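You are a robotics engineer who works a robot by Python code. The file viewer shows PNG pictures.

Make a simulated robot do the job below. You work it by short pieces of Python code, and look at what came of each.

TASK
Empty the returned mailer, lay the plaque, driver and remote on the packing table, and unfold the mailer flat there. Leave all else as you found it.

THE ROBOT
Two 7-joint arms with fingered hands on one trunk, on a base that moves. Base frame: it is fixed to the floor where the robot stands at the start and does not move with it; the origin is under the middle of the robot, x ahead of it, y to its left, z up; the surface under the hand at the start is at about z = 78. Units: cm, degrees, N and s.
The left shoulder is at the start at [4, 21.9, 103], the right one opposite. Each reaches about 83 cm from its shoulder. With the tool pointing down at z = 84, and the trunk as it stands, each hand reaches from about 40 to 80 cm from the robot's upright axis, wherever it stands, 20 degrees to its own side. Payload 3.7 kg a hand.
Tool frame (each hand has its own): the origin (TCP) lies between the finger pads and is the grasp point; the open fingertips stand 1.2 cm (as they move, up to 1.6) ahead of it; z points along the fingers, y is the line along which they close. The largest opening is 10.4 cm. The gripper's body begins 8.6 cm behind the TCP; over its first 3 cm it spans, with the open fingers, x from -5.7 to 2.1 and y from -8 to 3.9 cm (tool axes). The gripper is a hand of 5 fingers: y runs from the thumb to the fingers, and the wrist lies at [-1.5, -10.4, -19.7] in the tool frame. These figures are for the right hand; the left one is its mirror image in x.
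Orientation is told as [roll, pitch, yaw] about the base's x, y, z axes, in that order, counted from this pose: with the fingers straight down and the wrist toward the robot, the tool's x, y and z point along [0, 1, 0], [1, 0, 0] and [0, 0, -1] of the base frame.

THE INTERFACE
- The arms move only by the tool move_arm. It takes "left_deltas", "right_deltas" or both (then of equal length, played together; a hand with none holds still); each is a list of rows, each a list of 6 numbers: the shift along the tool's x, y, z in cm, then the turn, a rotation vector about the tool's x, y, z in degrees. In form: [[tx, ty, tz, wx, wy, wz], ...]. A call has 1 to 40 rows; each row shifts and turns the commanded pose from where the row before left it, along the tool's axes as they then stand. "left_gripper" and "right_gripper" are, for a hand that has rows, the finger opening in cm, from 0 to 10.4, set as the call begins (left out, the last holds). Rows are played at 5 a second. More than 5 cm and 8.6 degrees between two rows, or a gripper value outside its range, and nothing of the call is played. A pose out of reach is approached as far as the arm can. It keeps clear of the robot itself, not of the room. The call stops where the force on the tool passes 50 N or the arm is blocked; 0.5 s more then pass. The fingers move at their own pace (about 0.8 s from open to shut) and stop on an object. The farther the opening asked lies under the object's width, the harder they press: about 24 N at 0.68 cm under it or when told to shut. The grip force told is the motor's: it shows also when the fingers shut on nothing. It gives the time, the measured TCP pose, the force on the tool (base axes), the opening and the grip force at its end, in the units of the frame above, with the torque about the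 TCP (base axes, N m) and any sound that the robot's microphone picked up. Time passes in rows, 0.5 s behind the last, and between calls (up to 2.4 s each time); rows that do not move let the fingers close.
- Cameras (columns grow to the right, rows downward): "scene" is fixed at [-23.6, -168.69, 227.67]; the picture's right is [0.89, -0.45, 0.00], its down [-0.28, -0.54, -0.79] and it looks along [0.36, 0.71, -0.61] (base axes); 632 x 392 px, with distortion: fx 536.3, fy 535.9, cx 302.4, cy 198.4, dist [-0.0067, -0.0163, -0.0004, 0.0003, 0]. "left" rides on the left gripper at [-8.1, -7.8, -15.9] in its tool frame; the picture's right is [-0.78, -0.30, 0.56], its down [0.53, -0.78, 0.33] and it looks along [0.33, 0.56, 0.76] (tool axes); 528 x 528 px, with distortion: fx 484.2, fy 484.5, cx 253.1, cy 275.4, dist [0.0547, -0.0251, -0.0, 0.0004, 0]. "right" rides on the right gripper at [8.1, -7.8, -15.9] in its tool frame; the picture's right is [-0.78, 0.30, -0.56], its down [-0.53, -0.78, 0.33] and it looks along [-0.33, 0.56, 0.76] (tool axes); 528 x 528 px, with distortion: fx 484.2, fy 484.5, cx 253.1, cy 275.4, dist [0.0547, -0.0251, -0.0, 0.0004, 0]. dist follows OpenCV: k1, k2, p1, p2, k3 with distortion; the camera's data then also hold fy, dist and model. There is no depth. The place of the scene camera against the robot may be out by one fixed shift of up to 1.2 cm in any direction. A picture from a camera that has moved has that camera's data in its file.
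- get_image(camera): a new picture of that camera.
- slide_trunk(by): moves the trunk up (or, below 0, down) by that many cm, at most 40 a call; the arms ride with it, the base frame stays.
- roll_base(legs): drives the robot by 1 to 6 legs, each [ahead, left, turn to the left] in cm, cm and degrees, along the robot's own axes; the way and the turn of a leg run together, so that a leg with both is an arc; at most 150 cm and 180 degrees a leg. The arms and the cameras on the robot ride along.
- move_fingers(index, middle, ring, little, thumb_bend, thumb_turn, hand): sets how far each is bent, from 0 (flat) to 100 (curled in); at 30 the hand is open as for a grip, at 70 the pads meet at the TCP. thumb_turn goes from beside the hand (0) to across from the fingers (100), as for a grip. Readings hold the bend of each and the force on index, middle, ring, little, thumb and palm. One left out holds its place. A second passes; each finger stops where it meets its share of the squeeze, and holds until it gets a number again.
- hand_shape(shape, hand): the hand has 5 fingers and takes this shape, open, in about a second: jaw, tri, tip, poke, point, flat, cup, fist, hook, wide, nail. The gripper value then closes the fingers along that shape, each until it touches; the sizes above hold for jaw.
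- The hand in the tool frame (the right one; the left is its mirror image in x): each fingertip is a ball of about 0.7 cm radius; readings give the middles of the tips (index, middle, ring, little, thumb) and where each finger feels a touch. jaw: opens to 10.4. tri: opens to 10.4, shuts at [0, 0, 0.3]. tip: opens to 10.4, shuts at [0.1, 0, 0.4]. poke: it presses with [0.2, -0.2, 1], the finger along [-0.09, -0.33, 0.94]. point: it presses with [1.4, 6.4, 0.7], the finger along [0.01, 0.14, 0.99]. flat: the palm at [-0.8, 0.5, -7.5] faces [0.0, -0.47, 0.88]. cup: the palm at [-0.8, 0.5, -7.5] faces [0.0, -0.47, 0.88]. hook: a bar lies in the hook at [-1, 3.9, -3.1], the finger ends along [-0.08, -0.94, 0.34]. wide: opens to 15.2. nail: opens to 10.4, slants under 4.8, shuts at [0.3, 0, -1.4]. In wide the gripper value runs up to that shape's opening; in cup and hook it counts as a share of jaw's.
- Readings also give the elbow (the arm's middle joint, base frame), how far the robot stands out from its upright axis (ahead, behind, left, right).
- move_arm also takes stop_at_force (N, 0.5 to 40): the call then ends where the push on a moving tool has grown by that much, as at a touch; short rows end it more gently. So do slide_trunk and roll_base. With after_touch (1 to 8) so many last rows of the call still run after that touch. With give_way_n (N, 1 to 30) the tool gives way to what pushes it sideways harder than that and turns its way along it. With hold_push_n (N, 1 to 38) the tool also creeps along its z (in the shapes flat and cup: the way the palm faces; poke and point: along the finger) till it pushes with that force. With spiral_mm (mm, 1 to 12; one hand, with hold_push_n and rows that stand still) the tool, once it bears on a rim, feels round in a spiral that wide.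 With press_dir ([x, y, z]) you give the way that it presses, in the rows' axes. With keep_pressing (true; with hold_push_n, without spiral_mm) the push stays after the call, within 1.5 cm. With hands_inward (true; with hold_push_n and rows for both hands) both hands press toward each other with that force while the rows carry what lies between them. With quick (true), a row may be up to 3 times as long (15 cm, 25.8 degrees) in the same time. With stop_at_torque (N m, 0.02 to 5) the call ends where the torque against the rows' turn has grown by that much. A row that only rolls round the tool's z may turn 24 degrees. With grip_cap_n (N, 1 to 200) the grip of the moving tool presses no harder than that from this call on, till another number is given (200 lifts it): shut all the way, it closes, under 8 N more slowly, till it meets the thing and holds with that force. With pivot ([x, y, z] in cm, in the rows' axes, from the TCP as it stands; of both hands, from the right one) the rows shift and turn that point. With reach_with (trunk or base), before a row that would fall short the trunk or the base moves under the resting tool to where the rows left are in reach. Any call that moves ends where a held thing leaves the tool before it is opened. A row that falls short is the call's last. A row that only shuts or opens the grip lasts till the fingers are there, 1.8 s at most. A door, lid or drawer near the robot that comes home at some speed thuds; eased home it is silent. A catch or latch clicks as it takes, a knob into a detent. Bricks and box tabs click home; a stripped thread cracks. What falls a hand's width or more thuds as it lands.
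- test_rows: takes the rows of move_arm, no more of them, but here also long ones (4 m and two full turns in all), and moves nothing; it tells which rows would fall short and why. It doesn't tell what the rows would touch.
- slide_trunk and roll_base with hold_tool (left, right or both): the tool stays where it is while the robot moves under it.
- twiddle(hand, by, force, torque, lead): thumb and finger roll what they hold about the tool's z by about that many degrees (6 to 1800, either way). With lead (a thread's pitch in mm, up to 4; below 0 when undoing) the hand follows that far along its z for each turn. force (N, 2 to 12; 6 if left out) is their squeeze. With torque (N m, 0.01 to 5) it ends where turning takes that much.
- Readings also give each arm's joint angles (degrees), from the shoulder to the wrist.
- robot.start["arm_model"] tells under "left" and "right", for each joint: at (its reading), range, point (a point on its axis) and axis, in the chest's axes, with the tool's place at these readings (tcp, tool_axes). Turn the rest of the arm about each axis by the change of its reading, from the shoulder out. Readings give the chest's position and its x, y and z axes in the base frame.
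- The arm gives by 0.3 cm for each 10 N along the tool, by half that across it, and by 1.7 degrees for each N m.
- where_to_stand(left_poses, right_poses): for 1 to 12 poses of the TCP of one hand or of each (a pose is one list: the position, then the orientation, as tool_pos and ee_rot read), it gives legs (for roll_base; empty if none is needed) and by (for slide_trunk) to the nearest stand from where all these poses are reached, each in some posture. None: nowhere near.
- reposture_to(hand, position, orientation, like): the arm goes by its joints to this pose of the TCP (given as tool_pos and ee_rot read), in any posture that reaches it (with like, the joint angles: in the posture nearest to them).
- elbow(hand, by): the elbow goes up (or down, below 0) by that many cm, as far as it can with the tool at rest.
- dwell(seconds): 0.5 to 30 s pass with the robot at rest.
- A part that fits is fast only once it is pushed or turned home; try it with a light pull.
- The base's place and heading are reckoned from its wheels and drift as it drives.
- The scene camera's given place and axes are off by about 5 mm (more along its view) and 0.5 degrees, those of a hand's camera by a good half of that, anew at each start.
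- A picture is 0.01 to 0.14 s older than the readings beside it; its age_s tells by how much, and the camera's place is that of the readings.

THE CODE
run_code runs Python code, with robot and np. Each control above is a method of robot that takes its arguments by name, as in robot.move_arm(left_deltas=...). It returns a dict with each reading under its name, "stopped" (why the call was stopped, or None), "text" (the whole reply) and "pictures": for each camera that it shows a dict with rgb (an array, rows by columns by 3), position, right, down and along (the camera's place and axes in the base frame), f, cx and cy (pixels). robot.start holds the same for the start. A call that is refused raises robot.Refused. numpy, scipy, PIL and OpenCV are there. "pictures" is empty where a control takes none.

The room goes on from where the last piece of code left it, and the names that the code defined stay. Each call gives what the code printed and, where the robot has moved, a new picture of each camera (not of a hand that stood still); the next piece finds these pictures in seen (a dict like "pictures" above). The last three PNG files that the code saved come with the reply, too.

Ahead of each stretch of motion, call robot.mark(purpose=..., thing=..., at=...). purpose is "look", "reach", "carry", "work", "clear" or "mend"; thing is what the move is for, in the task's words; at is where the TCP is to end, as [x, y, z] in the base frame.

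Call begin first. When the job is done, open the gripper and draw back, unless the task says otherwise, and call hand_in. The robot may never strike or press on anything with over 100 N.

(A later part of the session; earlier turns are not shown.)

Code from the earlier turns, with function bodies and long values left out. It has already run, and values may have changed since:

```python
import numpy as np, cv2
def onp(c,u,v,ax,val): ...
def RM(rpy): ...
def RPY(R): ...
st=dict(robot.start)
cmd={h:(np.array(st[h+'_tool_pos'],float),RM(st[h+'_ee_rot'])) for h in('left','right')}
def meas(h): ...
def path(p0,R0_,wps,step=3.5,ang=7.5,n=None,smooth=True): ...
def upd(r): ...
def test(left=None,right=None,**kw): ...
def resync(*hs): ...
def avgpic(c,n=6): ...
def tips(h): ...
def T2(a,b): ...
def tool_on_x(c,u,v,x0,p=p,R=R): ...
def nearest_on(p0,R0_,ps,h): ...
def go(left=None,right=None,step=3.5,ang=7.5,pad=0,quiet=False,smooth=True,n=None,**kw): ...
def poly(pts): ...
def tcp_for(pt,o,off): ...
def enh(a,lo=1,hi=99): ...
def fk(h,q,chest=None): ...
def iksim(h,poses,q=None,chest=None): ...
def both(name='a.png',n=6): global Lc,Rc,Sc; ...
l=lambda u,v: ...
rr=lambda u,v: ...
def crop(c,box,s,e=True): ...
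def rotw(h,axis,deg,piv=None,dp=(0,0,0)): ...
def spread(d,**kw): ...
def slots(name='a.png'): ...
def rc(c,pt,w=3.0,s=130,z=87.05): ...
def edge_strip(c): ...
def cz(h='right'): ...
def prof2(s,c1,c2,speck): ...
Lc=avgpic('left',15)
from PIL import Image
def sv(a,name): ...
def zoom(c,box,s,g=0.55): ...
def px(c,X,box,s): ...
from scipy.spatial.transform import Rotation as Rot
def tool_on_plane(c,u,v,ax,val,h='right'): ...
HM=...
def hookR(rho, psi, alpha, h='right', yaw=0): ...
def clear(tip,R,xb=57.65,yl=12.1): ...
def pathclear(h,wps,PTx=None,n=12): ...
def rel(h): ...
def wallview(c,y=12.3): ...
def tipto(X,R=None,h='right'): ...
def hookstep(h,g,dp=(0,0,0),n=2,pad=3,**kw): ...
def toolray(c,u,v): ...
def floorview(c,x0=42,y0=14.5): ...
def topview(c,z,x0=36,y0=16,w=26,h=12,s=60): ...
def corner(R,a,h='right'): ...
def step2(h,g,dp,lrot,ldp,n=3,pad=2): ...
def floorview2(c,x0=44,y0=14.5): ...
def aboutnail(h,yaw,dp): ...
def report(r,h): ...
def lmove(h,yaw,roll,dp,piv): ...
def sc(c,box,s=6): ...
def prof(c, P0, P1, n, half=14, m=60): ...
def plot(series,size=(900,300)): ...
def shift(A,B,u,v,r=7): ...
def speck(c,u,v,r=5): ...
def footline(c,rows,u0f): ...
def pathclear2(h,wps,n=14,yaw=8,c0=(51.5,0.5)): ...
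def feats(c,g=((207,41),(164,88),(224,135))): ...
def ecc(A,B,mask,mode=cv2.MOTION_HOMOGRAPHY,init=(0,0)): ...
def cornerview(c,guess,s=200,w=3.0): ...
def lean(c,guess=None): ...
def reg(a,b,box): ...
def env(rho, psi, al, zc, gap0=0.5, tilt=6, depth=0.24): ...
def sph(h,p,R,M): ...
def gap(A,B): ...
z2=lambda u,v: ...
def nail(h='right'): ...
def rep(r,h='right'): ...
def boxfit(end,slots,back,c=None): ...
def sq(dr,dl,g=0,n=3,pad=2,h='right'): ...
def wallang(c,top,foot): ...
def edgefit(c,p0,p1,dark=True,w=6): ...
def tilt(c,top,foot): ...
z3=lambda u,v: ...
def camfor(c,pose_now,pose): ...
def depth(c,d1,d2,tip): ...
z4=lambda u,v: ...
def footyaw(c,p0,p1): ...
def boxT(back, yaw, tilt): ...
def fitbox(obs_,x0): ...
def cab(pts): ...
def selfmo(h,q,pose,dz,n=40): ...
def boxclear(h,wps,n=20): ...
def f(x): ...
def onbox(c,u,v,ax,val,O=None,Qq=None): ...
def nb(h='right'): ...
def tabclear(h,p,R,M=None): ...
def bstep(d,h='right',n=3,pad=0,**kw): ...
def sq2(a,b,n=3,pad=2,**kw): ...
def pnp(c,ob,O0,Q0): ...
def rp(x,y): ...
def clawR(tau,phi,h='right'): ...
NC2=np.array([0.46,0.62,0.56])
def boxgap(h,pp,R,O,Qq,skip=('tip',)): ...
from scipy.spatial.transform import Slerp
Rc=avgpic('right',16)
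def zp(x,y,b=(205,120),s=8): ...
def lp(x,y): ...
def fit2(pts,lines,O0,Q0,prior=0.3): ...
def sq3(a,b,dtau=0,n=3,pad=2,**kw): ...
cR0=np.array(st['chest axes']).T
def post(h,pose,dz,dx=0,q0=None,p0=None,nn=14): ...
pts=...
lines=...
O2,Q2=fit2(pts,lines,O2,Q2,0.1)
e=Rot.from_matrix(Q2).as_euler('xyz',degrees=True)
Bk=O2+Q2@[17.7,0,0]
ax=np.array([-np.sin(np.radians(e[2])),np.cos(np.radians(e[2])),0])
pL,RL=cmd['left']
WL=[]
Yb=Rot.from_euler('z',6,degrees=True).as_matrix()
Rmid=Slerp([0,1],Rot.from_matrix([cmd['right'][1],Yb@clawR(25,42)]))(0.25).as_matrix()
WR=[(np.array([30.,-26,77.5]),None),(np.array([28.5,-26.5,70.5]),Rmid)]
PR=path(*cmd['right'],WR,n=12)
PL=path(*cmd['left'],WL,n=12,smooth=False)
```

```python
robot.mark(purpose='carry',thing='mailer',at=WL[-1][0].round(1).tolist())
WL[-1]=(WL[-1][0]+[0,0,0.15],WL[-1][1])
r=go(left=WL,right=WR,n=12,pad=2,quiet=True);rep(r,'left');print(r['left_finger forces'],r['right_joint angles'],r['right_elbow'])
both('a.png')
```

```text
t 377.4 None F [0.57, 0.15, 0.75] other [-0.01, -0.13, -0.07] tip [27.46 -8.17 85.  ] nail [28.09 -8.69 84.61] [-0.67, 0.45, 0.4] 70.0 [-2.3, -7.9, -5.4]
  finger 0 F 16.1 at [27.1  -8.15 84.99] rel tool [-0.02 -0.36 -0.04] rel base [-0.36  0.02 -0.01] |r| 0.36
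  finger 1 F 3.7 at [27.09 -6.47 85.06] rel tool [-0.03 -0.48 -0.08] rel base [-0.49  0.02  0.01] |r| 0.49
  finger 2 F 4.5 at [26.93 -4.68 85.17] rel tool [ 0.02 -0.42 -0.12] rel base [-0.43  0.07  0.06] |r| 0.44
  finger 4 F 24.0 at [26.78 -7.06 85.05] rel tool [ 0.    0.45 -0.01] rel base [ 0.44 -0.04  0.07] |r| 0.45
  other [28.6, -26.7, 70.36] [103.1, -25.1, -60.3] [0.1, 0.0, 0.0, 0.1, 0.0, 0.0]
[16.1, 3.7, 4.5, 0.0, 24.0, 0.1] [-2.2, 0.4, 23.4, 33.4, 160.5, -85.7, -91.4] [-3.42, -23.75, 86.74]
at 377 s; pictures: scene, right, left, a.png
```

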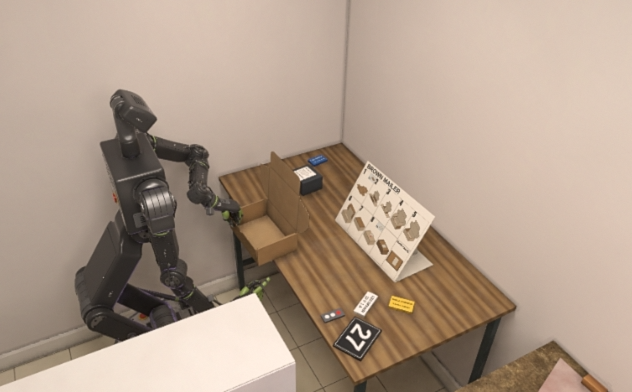

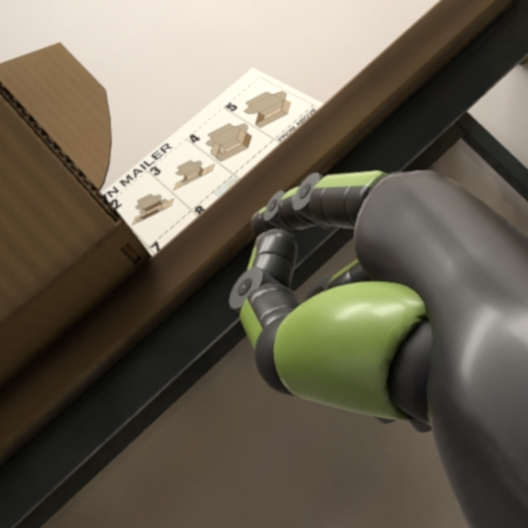

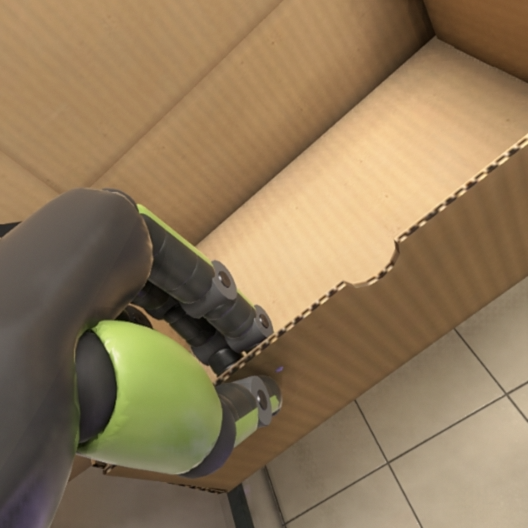

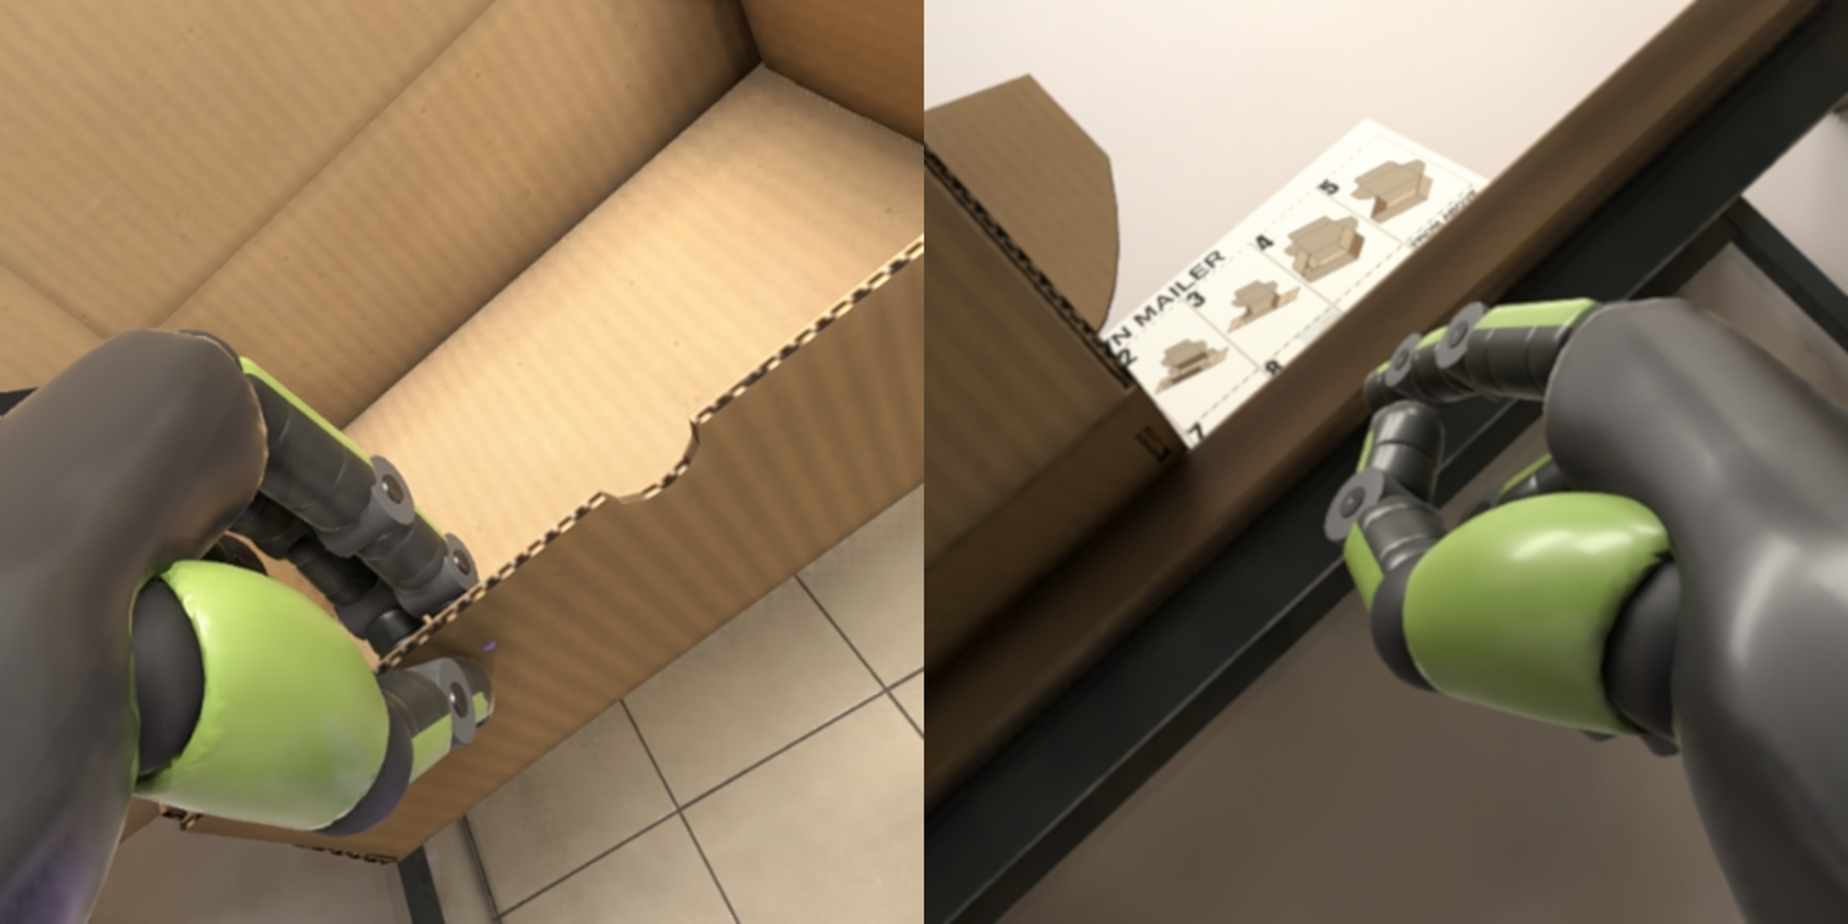

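```python
Of=Bk+np.array([-0.6,0.3,0])-Yb@[17.7,0,0];print(Of)
pts=[(Rc,rp(1141,390),[0,-13.58,0],1),(Rc,rp(1150,426),[2.48,-12.98,0],1),(Rc,rp(1135,437),[2.48,-12.62,0],1),(Rc,rp(1158,462),[6.06,-12.62,0],1),(Lc,lp(762,63),[17.45,-12.7,0.22],0.5),(Lc,lp(400,862),[0,13.58,0],0.5)]
lines=[(Rc,rp(926,585),[0,-13,0],[0,0,0],1),(Lc,lp(922,483),[0,-13,0],[0,13,0],0.5),(Lc,lp(350,422),[17.45,-13,0.22],[17.45,13,0.22],0.5)]
O3,Q3=fit2(pts,lines,Of,Yb,1.0)
print('table edge',[onp(Rc,*rp(*p_),2,77.95).round(2) for p_ in ((1195,447),(1485,188),(1690,2))])
Yb=Rot.from_euler('z',Rot.from_matrix(Q3).as_euler('xyz',degrees=True)[2],degrees=True).as_matrix()
RLp=Yb@RM([-15,0,-15]);press=O3+Yb@[7.3,-10.9,0.22];press[2]=78.2
pLp=press-RLp@[-0.2,-0.2,1.0];print(press,pLp)
hov=pLp-RLp[:,2]*11.5
WL=[(cmd['left'][0]+[0,0,0.2],None,0.1),(cmd['left'][0]+[0.5,-0.5,5.5],None,2.5),(hov,RLp)]
test(left=WL);print(hov)
```

```text
[ 27.95 -13.25  77.97]
O [ 27.84 -13.33  77.81] rpy [-1.3 -0.9  3.5] res [ 1.9 -0.5 -2.3  2.2  0.3  1.1  1.4  1.2  0.  -3.2  1.5 -0.2  3.5  0.5 -1.3 -1.3 -1.  -2.5]
table edge [array([ 34.99, -26.65,  77.95]), array([ 34.63, -38.91,  77.95]), array([ 34.26, -47.75,  77.95])]
[ 35.79 -23.76  78.2 ] [ 36.08 -23.35  79.11]
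9 rows: every row is in reach
left fingertips at the last pose, as now bent (base frame): [[36.9, -21.2, 90.1], [37.2, -19.5, 89.8], [37.2, -17.9, 89.6], [37.6, -16.1, 90.5], [35.8, -20.0, 90.0]]
[ 36.67 -20.44  90.22]
at 377 s; pictures: scene
```

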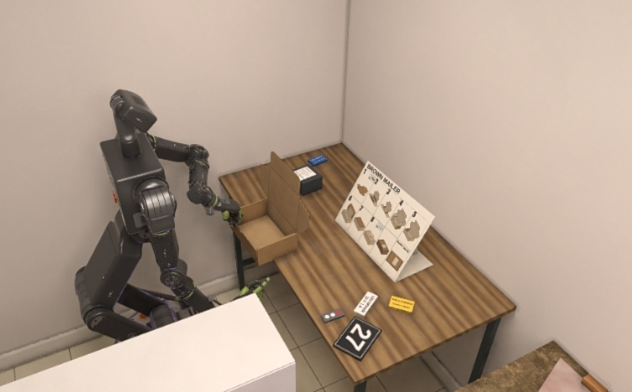

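```python
press=O3+Yb@[7.9,-10.9,0.22];press[2]=78.2;pLp=press-RLp@[-0.2,-0.2,1.0]
hov=np.array([33.5,-18.5,91.0])
WL=[(cmd['left'][0]+[0,0,0.2],None,0.1),(cmd['left'][0]+[0.5,-0.5,5.5],None,2.5),(hov,RLp)]
robot.mark(purpose='reach',thing='floor of the mailer',at=pLp.round(1).tolist())
r=go(left=WL,left_gripper=3.0,quiet=True);rep(r,'left')
if not r['stopped']:
    r=robot.hand_shape(shape='poke',hand='left');upd(r);print(r['left_fingertips'],r['left_force'],r['left_bend'])
both('a.png')
```

```text
t 380.3 None F [0.3, -0.5, 0.1] other [0.7, 0.0, 0.0] tip [ 35.56 -19.64  90.66] nail [ 36.06 -20.3   90.29] [-0.62, 2.2, 0.46] 58.0 [-15.0, -0.1, -11.6]
  other [28.66, -26.72, 70.36] [103.1, -25.1, -60.4] [0.0, 0.0, 0.1, 0.0, 0.1, 0.0]
[[-0.21, 0.38, 0.37], [0.89, -0.26, -4.33], [2.47, -0.69, -4.89], [3.81, -0.9, -5.74], [-1.18, -0.01, -3.9]] [0.1, 0.5, -0.9] [69.0, 90.0, 91.0, 93.0, 100.0, 93.0]
at 382 s; pictures: scene, left, a.png
```

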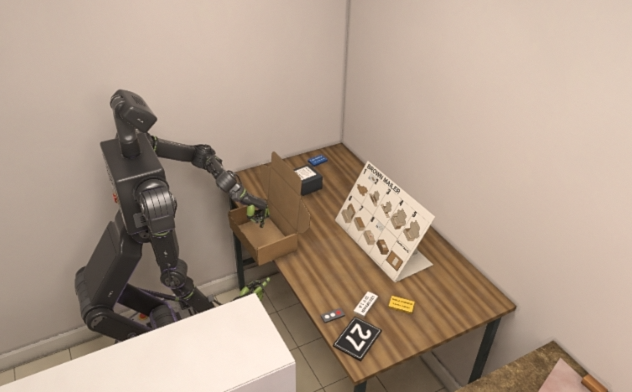

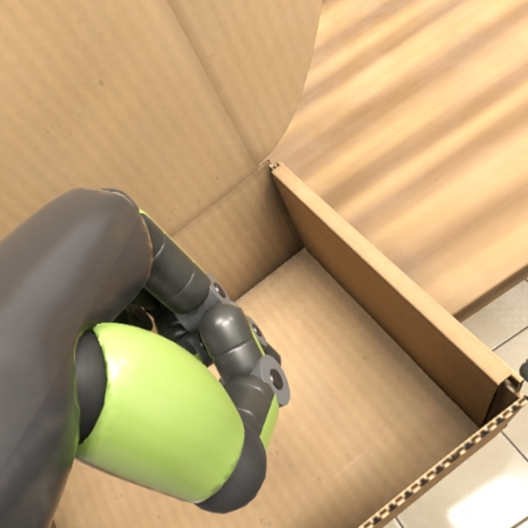

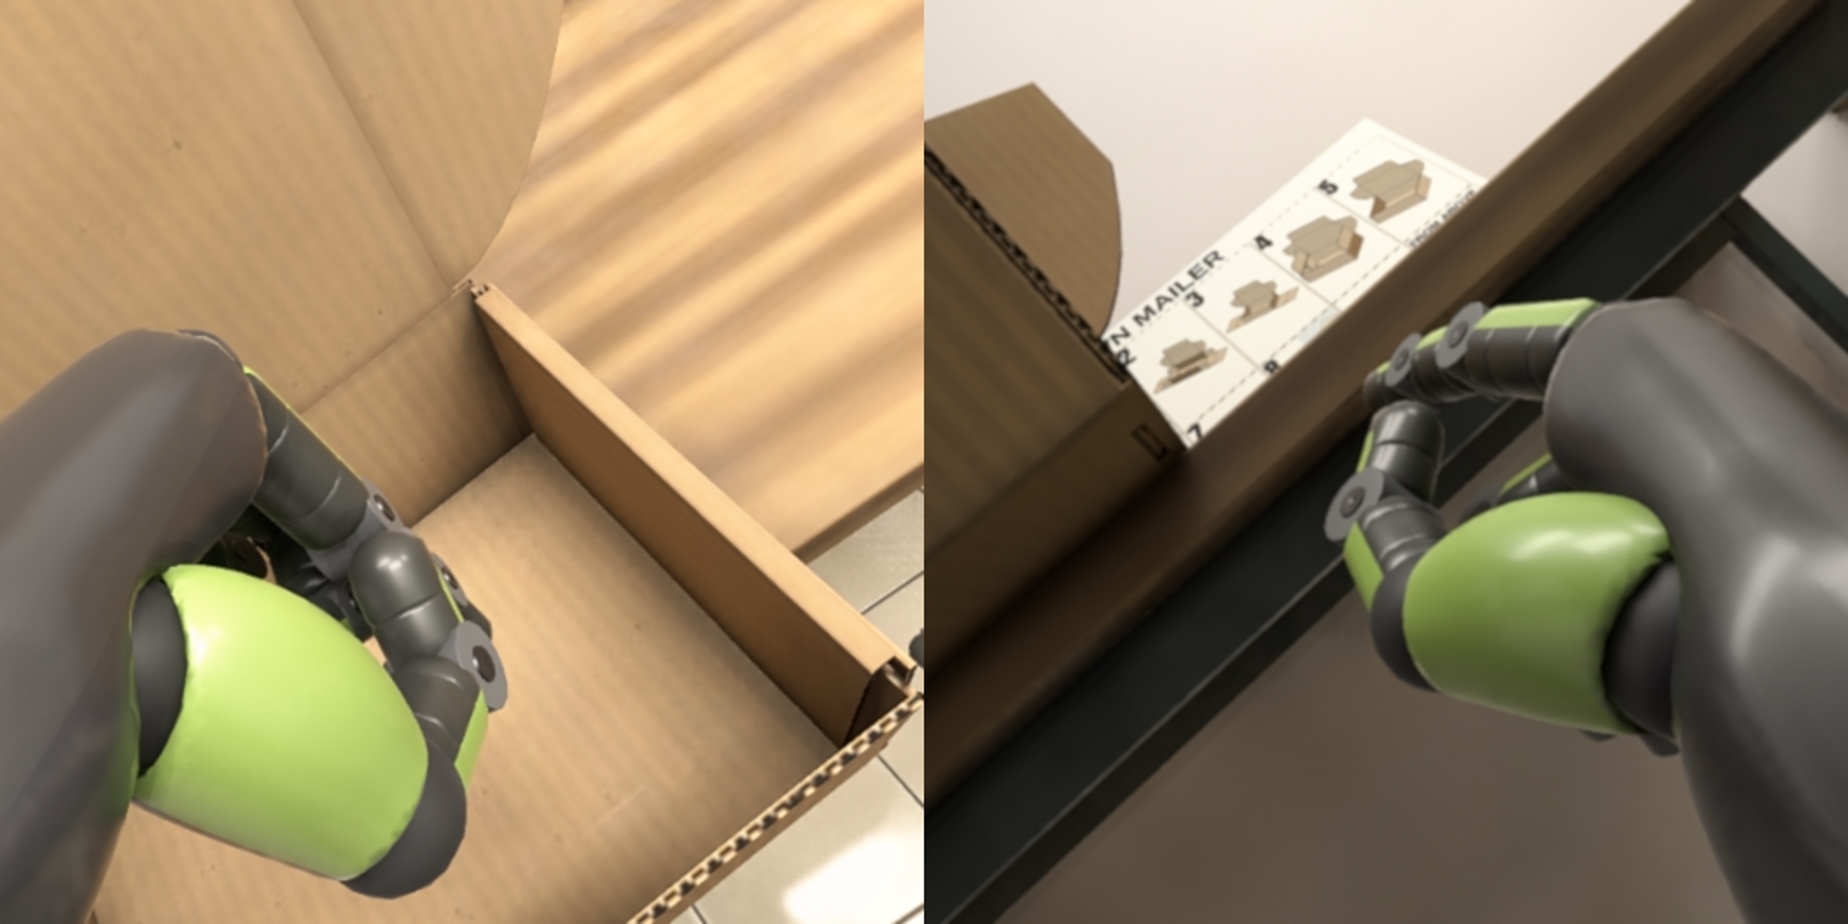

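```python
Lc=avgpic('left',14)
A=onp(Lc,*lp(535,434),2,78.19);B=onp(Lc,*lp(838,745),2,78.19);print(A,B,np.degrees(np.arctan2(*(A-B)[[1,0]])))
print('edge',onp(Lc,*lp(795,555),2,77.95),onp(Lc,*lp(922,466),2,77.95))
print('ridge',onp(Lc,*lp(872,676),2,87.05),onp(Lc,*lp(478,302),2,87.05))
Image.fromarray(zoom(Lc,(468,360,528,435),14,0.6)).save('b.png')
```

```text
[ 45.31 -24.59  78.19] [ 29.02 -25.65  78.19] 3.736813527308429
edge [ 34.76 -29.    77.95] [ 34.81 -34.44  77.95]
ridge [ 28.55 -25.76  87.05] [ 45.13 -24.77  87.05]
at 382 s; pictures: b.png
```

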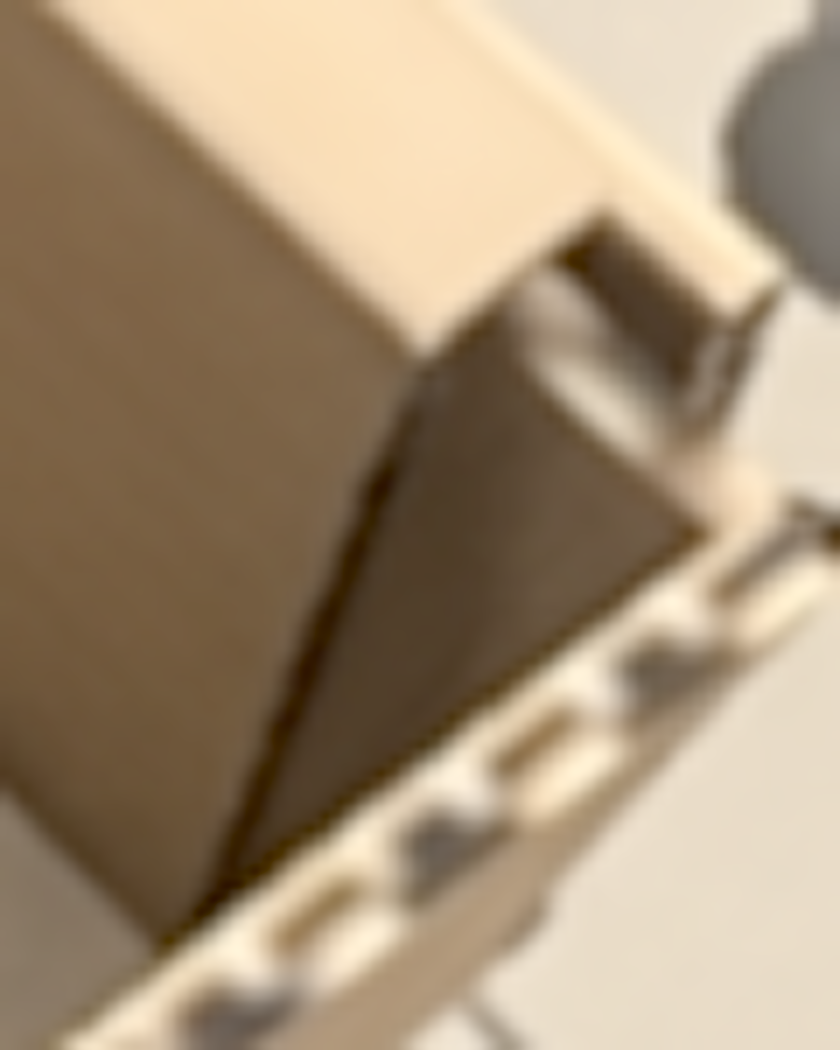

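```python
Yb=Rot.from_euler('z',3.7,degrees=True).as_matrix();O3[2]=77.97
press=np.array([36.2,-23.35,78.2]);pLp=press-RLp@[-0.2,0.3,1.0];print(pLp)
cp0=np.array(st['chest position'])
def armbox(h,q,ch,O,Qq):
    pts=fk(h,q,ch)[2];P=np.vstack([np.linspace(pts[1],pts[3],8),np.linspace(pts[3],pts[5],12)])
    b=(P-O)@Qq;d=np.maximum(np.maximum([-1,-13.58,0]-b,b-[17.7,13.58,9]),0);return round(float(np.linalg.norm(d,axis=1).min()),1)
Rq=Yb@clawR(25,42);tabp=O3+Yb@[4.2,-12.75,0];pr,_=tipto(tabp-Rq@NC2,Rq);print(tabp,pr)
for dx in (0,-7):
  for dz in (-14,-18,-22,-26):
    ch=(cp0+[dx,0,dz],cR0)
    a=post('right',(pr,Rq),dz,dx);b=post('left',(pLp,RLp),dz,dx)
    print(dx,dz,'R',a[0],a[1],a[2],' L',b[0],b[1],b[2],armbox('left',b[0],ch,O3,Yb))
print(st['left_elbow'],st['left_joint angles'])
test(right=[(pr-[0.5,0,1.5],Rq)])
```

```text
[ 36.   -22.85  79.11]
[ 32.85 -25.78  77.97] [ 32.86 -20.6   73.01]
0 -14 R [ -1. -13.  22.  59. 164. -87. -93.] [ -2.5 -16.5  73.4] 0.001  L [ 66.  -8. -78.  86.  31. -81.  81.] [24.7 14.4 92.2] 0.0 7.8
0 -18 R [ -5. -16.  20.  73. 163. -79. -91.] [ -4.7 -15.1  69.7] 0.0  L [ 70.  -9. -75.  87.  35. -85.  80.] [25.3 13.9 90.2] 0.0 6.7
0 -22 R [ -8. -18.  19.  84. 162. -71. -89.] [ -6.3 -14.   66. ] 0.0  L [ 74. -10. -71.  87.  38. -89.  79.] [25.9 13.4 88.3] 0.001 5.9
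0 -26 R [-10. -19.  17.  94. 161. -63. -88.] [ -7.3 -13.2  62.4] 0.0  L [ 78. -11. -68.  87.  41. -92.  78.] [26.2 12.8 86.6] 0.001 4.7
-7 -14 R [ 13. -10.  23.  42. 164. -90. -96.] [ -2.  -18.5  74.3] 0.001  L [ 69. -10. -75.  70.  36. -71.  72.] [18.1 13.3 93.9] 0.0 9.4
-7 -18 R [  8. -13.  21.  59. 163. -79. -94.] [ -5.  -16.6  69.9] 0.001  L [ 73. -10. -72.  72.  38. -75.  71.] [18.7 13.2 91.8] 0.001 8.6
-7 -22 R [  5. -15.  20.  72. 162. -70. -92.] [ -6.7 -15.4  65.9] 0.0  L [ 76. -11. -70.  72.  41. -79.  69.] [19.1 12.8 89.9] 0.001 7.0
-7 -26 R [  2. -17.  18.  82. 161. -62. -91.] [ -7.8 -14.5  62. ] 0.0  L [ 80. -12. -66.  71.  44. -82.  68.] [19.4 12.3 88.2] 0.0 6.2
[24.33, 18.92, 104.22] [62.4, 0.3, -80.1, 99.1, 28.4, -83.4, 85.0]
4 rows: right hand would fall short: row 1, 2, 3, 4 (row 1: the arm is stretched; short by 0.7 cm and 3.0 degrees; the last pose is in reach with the trunk moved by -15.0 cm; with reach_with the robot looks for a place from which the rows are in reach)
right fingertips at the last pose, as now bent (base frame): [[32.3, -25.8, 75.5], [29.3, -23.1, 67.0], [30.2, -23.5, 65.6], [30.8, -24.0, 64.6], [29.8, -24.2, 72.5]]
at 382 s; pictures: scene
```

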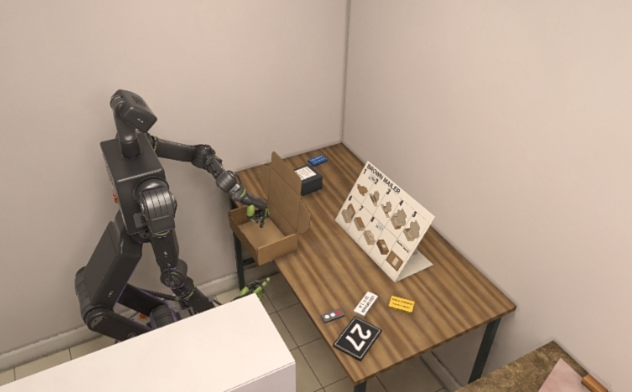

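```python
robot.mark(purpose='reach',thing='lock tab of the mailer',at=pr.round(1).tolist())
r=robot.slide_trunk(by=-16,hold_tool='both');upd(r);print(r['stopped'],r['left_tool_pos'],r['right_tool_pos'],r['left_elbow'],r['right_elbow'],r['right_joint angles'],r['chest position'])
resync()
WR=[(pr-np.array([1.5,1.5,3.0]),Rq),(pr-[0.2,-0.3,1.2],Rq)]
WL=[(pLp-RLp[:,2]*7,RLp),(pLp+[0,0,0.8],RLp)]
test(left=WL,right=WR)
for P in path(*cmd['right'],WR,n=6): print(tabclear('right',*P)[0],boxgap('right',*P,O3,Yb,skip=())[0])
```

```text
None [33.34, -18.47, 91.14] [28.46, -26.68, 70.35] [27.03, 16.42, 96.98] [-15.65, -19.45, 73.08] [-25.0, -7.6, 20.9, 94.7, 156.7, -50.5, -77.3] [-8.13, -1.28, 102.37]
5 rows: right hand would fall short: row 4, 5 (row 4: the arm would meet the robot's body; short by 1.7 cm and 7.0 degrees; another posture of the arm reaches the last pose; with reach_with the robot looks for a place from which the rows are in reach)
left fingertips at the last pose, as now bent (base frame): [[36.0, -23.2, 79.5], [36.1, -20.7, 84.1], [36.2, -19.0, 84.4], [36.2, -17.6, 84.7], [35.8, -22.3, 83.9]]
right fingertips at the last pose, as now bent (base frame): [[32.6, -25.3, 75.9], [29.6, -22.7, 67.4], [30.5, -23.1, 66.0], [31.1, -23.6, 65.0], [30.1, -23.8, 72.9]]
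(3.73, 'tip', [30.8, -30.5, 74.3]) (4.54, 'tip')
(3.62, 'tip', [30.9, -29.7, 74.3]) (3.97, 'tip')
(3.51, 'tip', [31.0, -28.8, 74.2]) (3.53, 'tip')
(3.05, 'lP', [31.3, -28.3, 65.6]) (3.24, 'tip')
(1.95, 'lP', [32.5, -27.1, 66.0]) (2.68, 'tip')
(0.87, 'lP', [33.5, -25.6, 67.3]) (1.4, 'tip')
at 385 s; pictures: scene
```

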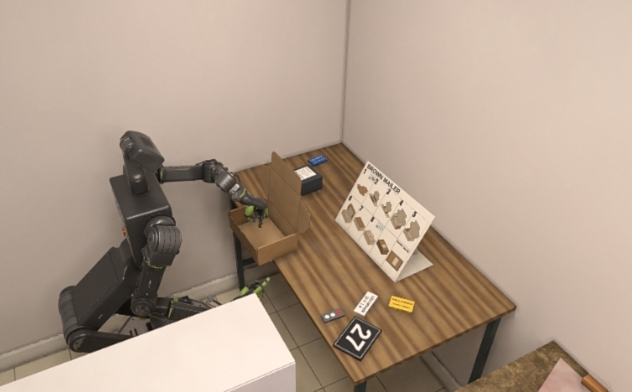

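```python
for psi,tau,phi in ((8,25,42),(12,22,42),(10,22,46),(14,20,44)):
    Rq=Yb@Rot.from_euler('z',psi,degrees=True).as_matrix()@clawR(tau,phi);pr,_=tipto(tabp-Rq@NC2,Rq)
    print(psi,tau,phi,(Rq@NC2).round(2),tabclear('right',pr,Rq)[:2])
    test(right=[(pr-np.array([1.5,1.5,3.0]),Rq),(pr+[0,0.8,1.0],Rq)])
```

```text
8 25 42 [ 0.12 -0.13  0.94] [(0.66, 'lP', [33.7, -25.8, 68.5]), (1.33, 'rP', [33.0, -24.9, 70.3])]
6 rows: right hand would fall short: row 6 (row 6: the arm would meet the robot's body; short by 0.9 cm and 0.0 degrees; another posture of the arm reaches the last pose; with reach_with the robot looks for a place from which the rows are in reach)
right fingertips at the last pose, as now bent (base frame): [[32.8, -24.8, 78.1], [29.5, -22.7, 69.6], [30.3, -22.9, 68.2], [31.1, -23.3, 67.2], [30.1, -23.7, 75.1]]
12 22 42 [ 0.15 -0.17  0.93] [(0.79, 'lP', [33.6, -25.3, 68.5]), (1.5, 'rP', [32.9, -24.5, 70.4])]
6 rows: right hand would fall short: row 6 (row 6: the arm would meet the robot's body; short by 1.4 cm and 0.0 degrees; another posture of the arm reaches the last pose; with reach_with the robot looks for a place from which the rows are in reach)
right fingertips at the last pose, as now bent (base frame): [[32.8, -24.8, 78.1], [29.2, -22.4, 69.8], [30.1, -22.6, 68.3], [30.8, -22.8, 67.3], [30.0, -23.7, 75.2]]
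10 22 46 [ 0.19 -0.16  0.92] [(1.36, 'lP', [33.0, -25.4, 68.4]), (1.9, 'rP', [32.4, -24.6, 70.4])]
5 rows: right hand would fall short: row 4, 5 (row 4: the arm would meet the robot's body; short by 0.7 cm and 1.0 degrees; another posture of the arm reaches the last pose; with reach_with the robot looks for a place from which the rows are in reach)
right fingertips at the last pose, as now bent (base frame): [[32.7, -24.8, 78.1], [28.8, -22.3, 70.0], [29.5, -22.5, 68.5], [30.2, -22.9, 67.5], [29.8, -23.5, 75.4]]
14 20 44 [ 0.19 -0.19  0.92] [(1.2, 'lP', [33.2, -25.0, 68.5]), (1.84, 'rP', [32.5, -24.3, 70.4])]
6 rows: right hand would fall short: row 6 (row 6: the arm would meet the robot's body; short by 2.4 cm and 0.0 degrees; another posture of the arm reaches the last pose; with reach_with the robot looks for a place from which the rows are in reach)
right fingertips at the last pose, as now bent (base frame): [[32.7, -24.7, 78.2], [28.7, -22.3, 70.0], [29.6, -22.4, 68.5], [30.3, -22.6, 67.5], [29.8, -23.6, 75.4]]
at 385 s; pictures: scene
```

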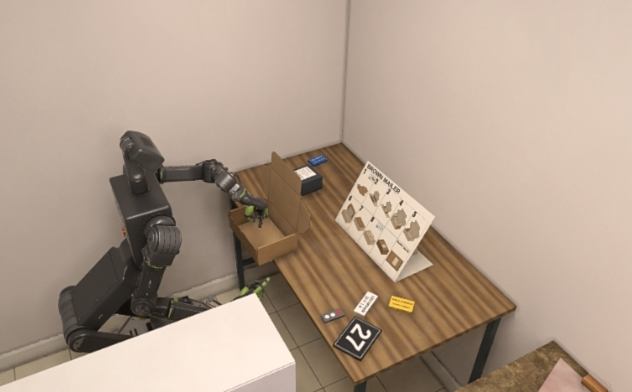

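```python
r=robot.roll_base(legs=[[-7,5,0]],hold_tool='both');upd(r);print(r['stopped'],r['left_tool_pos'],r['right_tool_pos'],r['left_elbow'],r['right_elbow'],r['right_joint angles'],r['robot x, y, heading'],r['stands out'])
resync()
Rq=Yb@Rot.from_euler('z',4,degrees=True).as_matrix()@clawR(25,42);pr,_=tipto(tabp-Rq@NC2,Rq)
test(right=[(pr-np.array([1.5,1.5,3.0]),Rq),(pr+[0,1.5,1.5],Rq)],left=[(pLp-RLp[:,2]*7,RLp),(pLp-[0,0,1.5],RLp)])
both('a.png')
```

```text
None [33.48, -18.62, 91.0] [28.55, -26.84, 70.37] [19.3, 16.97, 98.88] [-16.38, -18.93, 71.13] [-13.0, 0.2, 22.4, 85.0, 157.5, -46.9, -74.3] [-14.75, 4.24, -0.2] [53.5, 41.5, 28.2, 39.4]
6 rows: every row is in reach
left fingertips at the last pose, as now bent (base frame): [[36.0, -23.2, 77.4], [36.1, -20.7, 81.9], [36.1, -18.9, 82.2], [36.2, -17.6, 82.5], [35.7, -22.3, 81.7]]
right fingertips at the last pose, as now bent (base frame): [[32.8, -24.0, 78.6], [29.6, -21.7, 70.1], [30.5, -22.0, 68.7], [31.2, -22.4, 67.7], [30.2, -22.7, 75.6]]
at 388 s; pictures: scene, a.png
```

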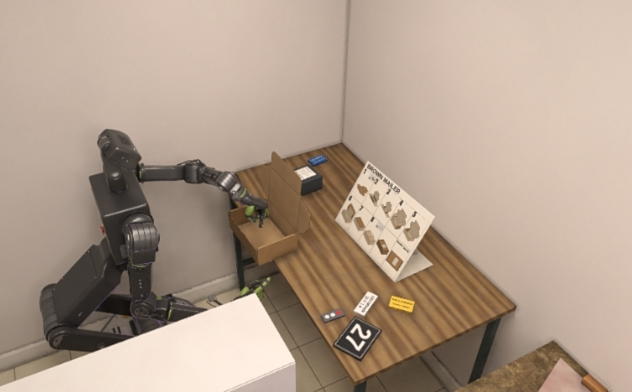

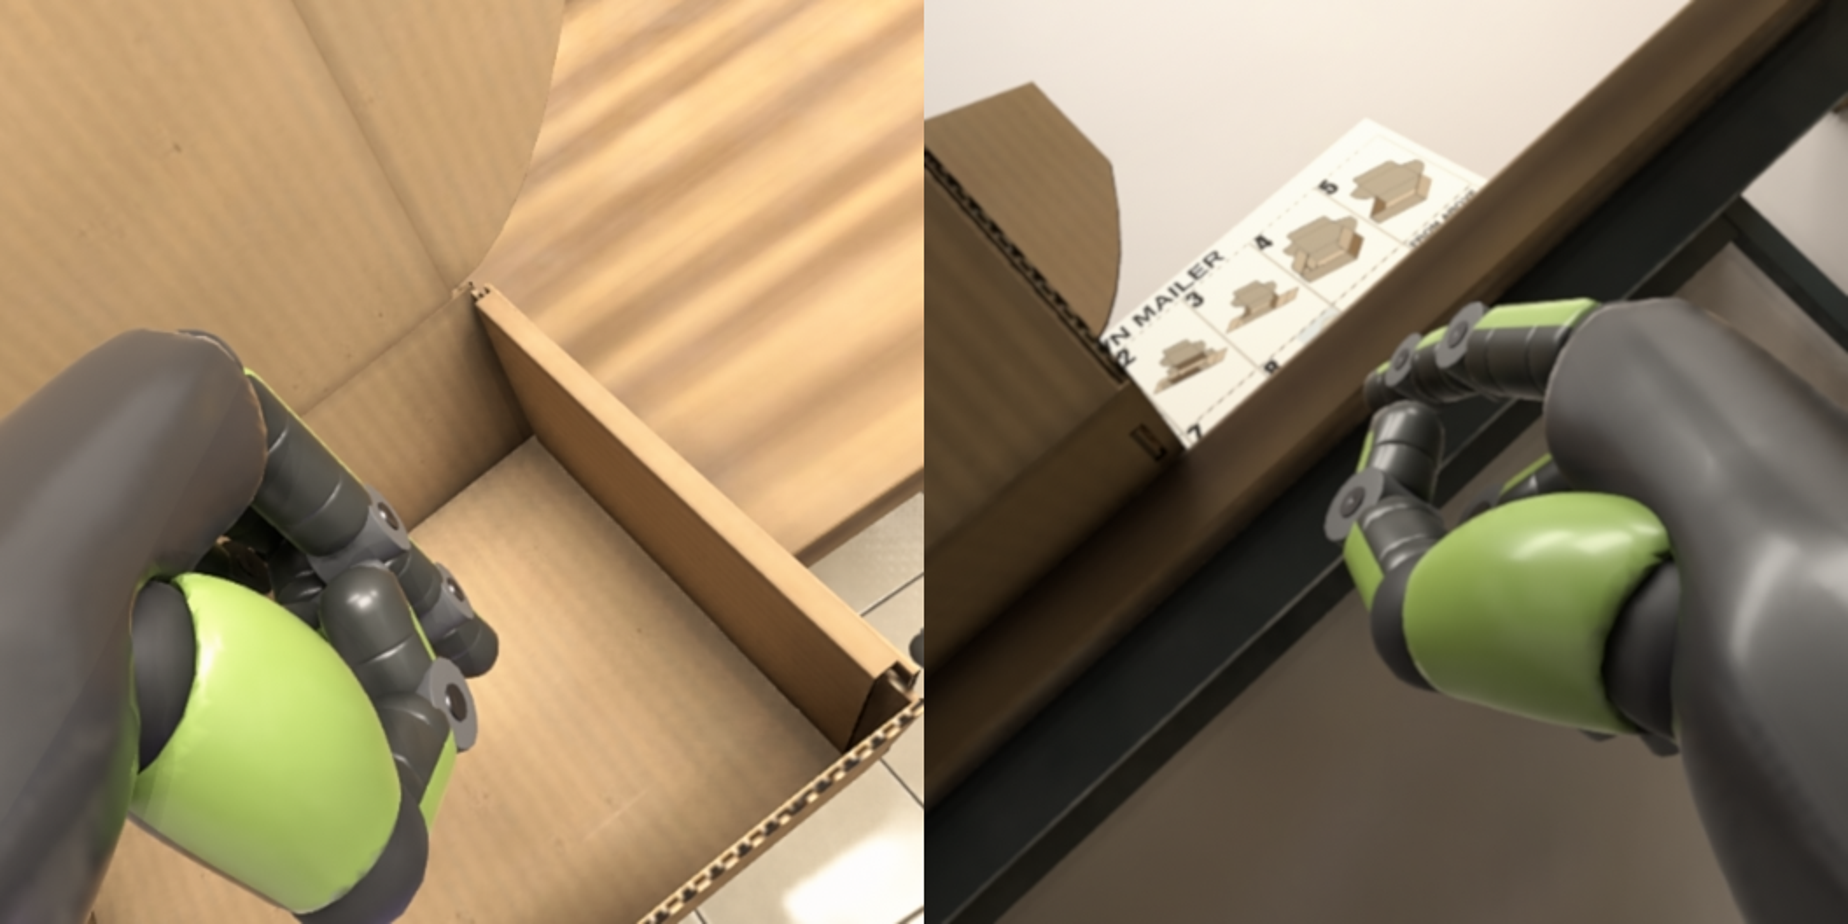

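```python
tl=np.array(st['left_fingertips'][0]);print(tl)
pLp=press+[0,0,0.65]-RLp@tl
WR=[(pr-np.array([1.5,1.5,3.0]),Rq),(pr-[0.3,-0.1,1.3],Rq)]
WL=[(pLp-RLp[:,2]*7,RLp),(pLp+[0,0,0.9],RLp)]
robot.mark(purpose='reach',thing='lock tab of the mailer',at=pr.round(1).tolist())
r=go(left=WL,right=WR,n=8,quiet=True);rep(r);print(r['left_force'],r['left_finger forces'],tips('left')[0])
both('a.png',8)
O2,Q2=O3.copy(),Yb.copy()
```

```text
[-0.29  0.01  0.28]
t 389.8 None F [0.0, 0.4, 0.3] other [0.6, 0.2, -0.1] tip [ 32.48 -25.55  75.84] nail [ 32.57 -25.72  76.73] [1.46, 6.29, -0.04] 29.0 [134.4, -30.9, -76.0]
  other [36.39, -22.93, 79.94] [-14.9, -0.2, -11.6] [0.0, 0.0, 0.0, 0.0, 0.1, 0.0]
[0.6, 0.2, -0.1] [0.0, 0.0, 0.0, 0.0, 0.1, 0.0] [ 36.33 -23.28  79.74]
at 390 s; pictures: scene, right, left, a.png
```

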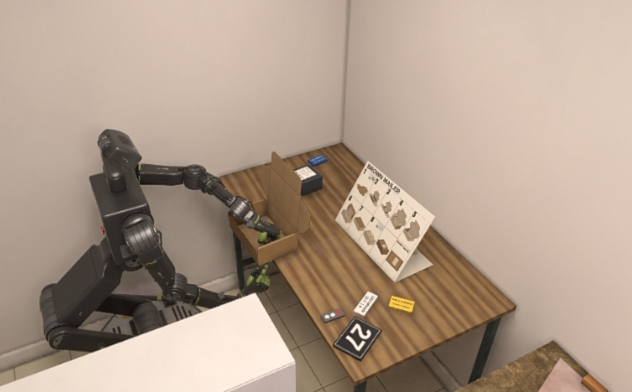

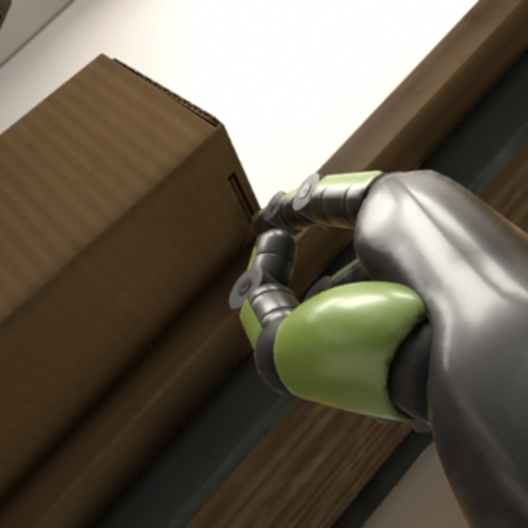

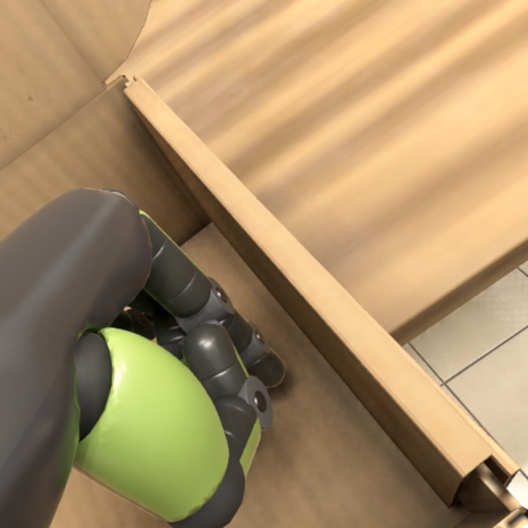

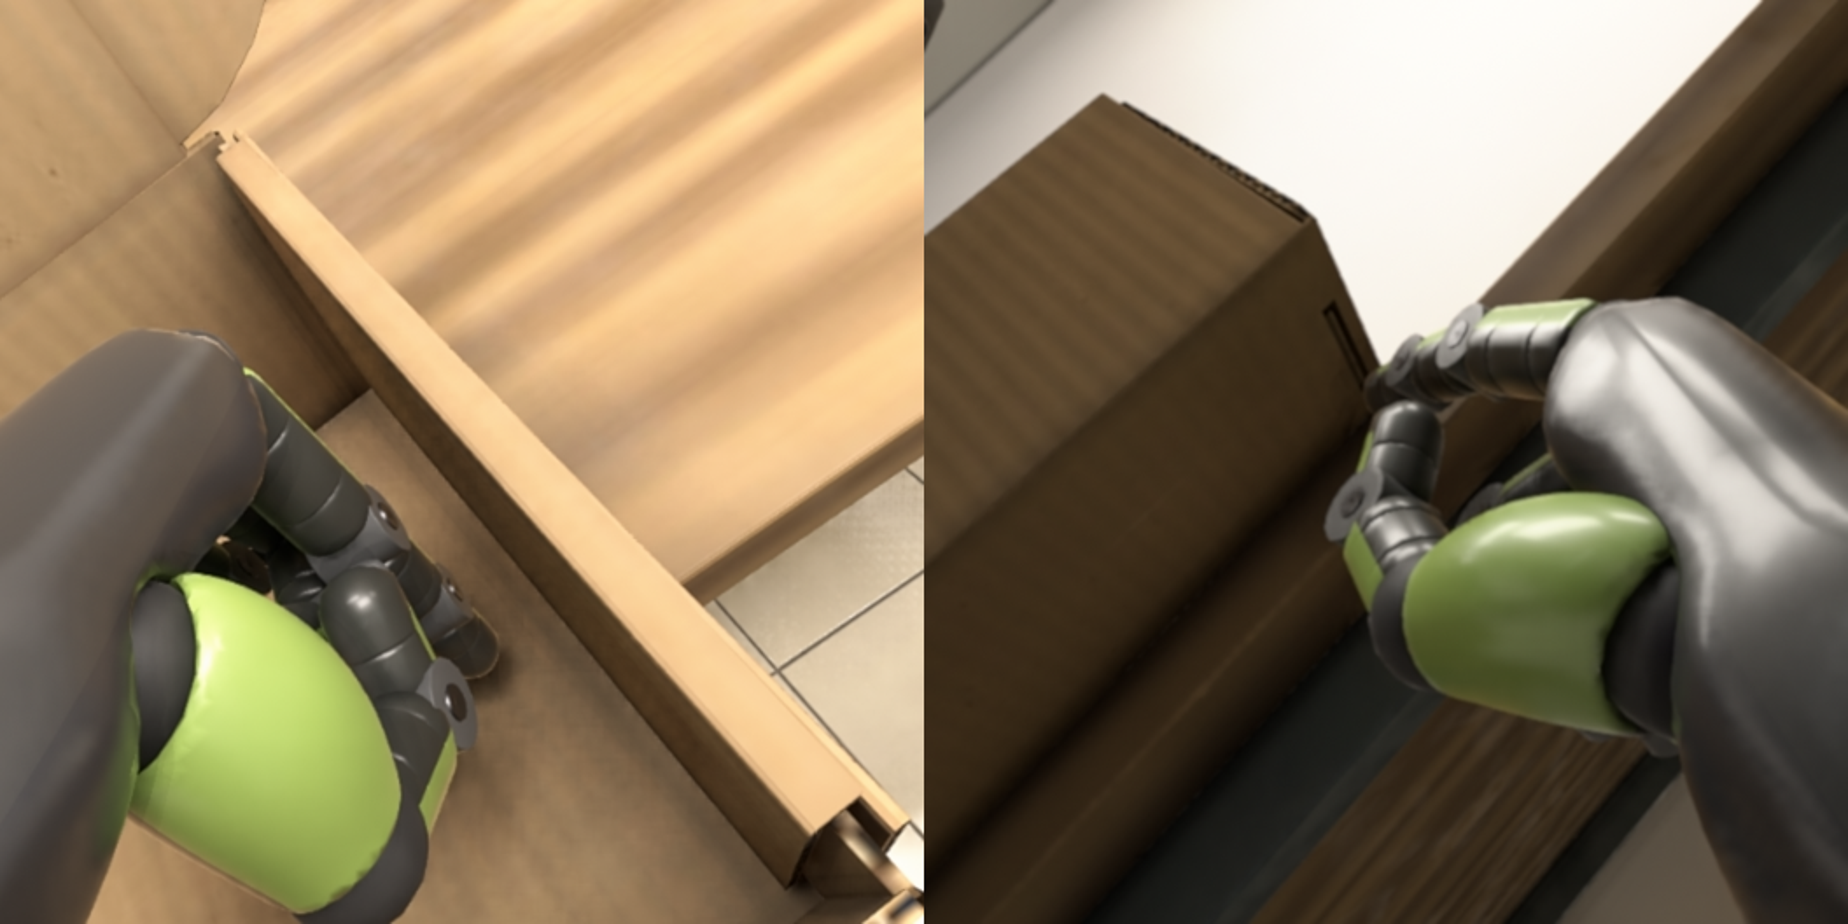

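```python
robot.mark(purpose='work',thing='floor of the mailer',at=pLp.round(1).tolist())
r=go(left=[(cmd['left'][0]-[0,0,1.3],None)],n=3,stop_at_force=3,quiet=True);rep(r,'left')
pd=(meas('left')[1].T@[0,0,-1.]).tolist()
r=robot.move_arm(left_deltas=[[0.]*6]*7,hold_push_n=28,press_dir=pd,keep_pressing=True);upd(r);rep(r,'left');print(r['left_finger forces'])
both('a.png',8)
```

```text
t 390.9 stopped in row 3 (left hand): the force on the tool changed by as much as was asked; the commanded pose now lies on the row's line, as far along as the tool got F [-0.4, -0.1, -0.1] other [-0.2, 0.8, -0.1] tip [ 36.36 -23.2   79.12] nail [ 36.86 -23.86  78.76] [-0.23, -0.1, 0.19] 71.0 [-14.8, -0.2, -11.6]
  finger 0 F 0.5 at [ 36.65 -22.91  78.28] rel tool [0.54 0.23 0.73] rel base [ 0.3   0.28 -0.84] |r| 0.94
  other [32.34, -20.57, 71.75] [134.3, -31.0, -76.1] [0.0, 0.1, 0.1, 0.0, 0.0, 0.0]
  TEXT ["stopped in row 3 (left hand): the force on the tool changed by as much as was asked; the commanded pose now lies on the row's line, as far along as the tool got"]
t 392.8 None F [4.03, 0.13, 21.74] other [-0.07, -0.26, -0.28] tip [ 36.42 -23.25  79.08] nail [ 36.92 -23.92  78.73] [-0.26, -0.19, 0.17] 72.0 [-15.5, -1.2, -11.4]
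  finger 0 F 26.9 at [ 36.57 -22.99  78.26] rel tool [0.5  0.08 0.72] rel base [ 0.15  0.26 -0.83] |r| 0.88
  other [32.24, -20.42, 71.89] [134.4, -31.0, -76.1] [0.0, 0.1, 0.0, 0.1, 0.0, 0.0]
[26.9, 0.0, 0.0, 0.1, 0.0, 0.1]
at 393 s; pictures: scene, left, a.png
```

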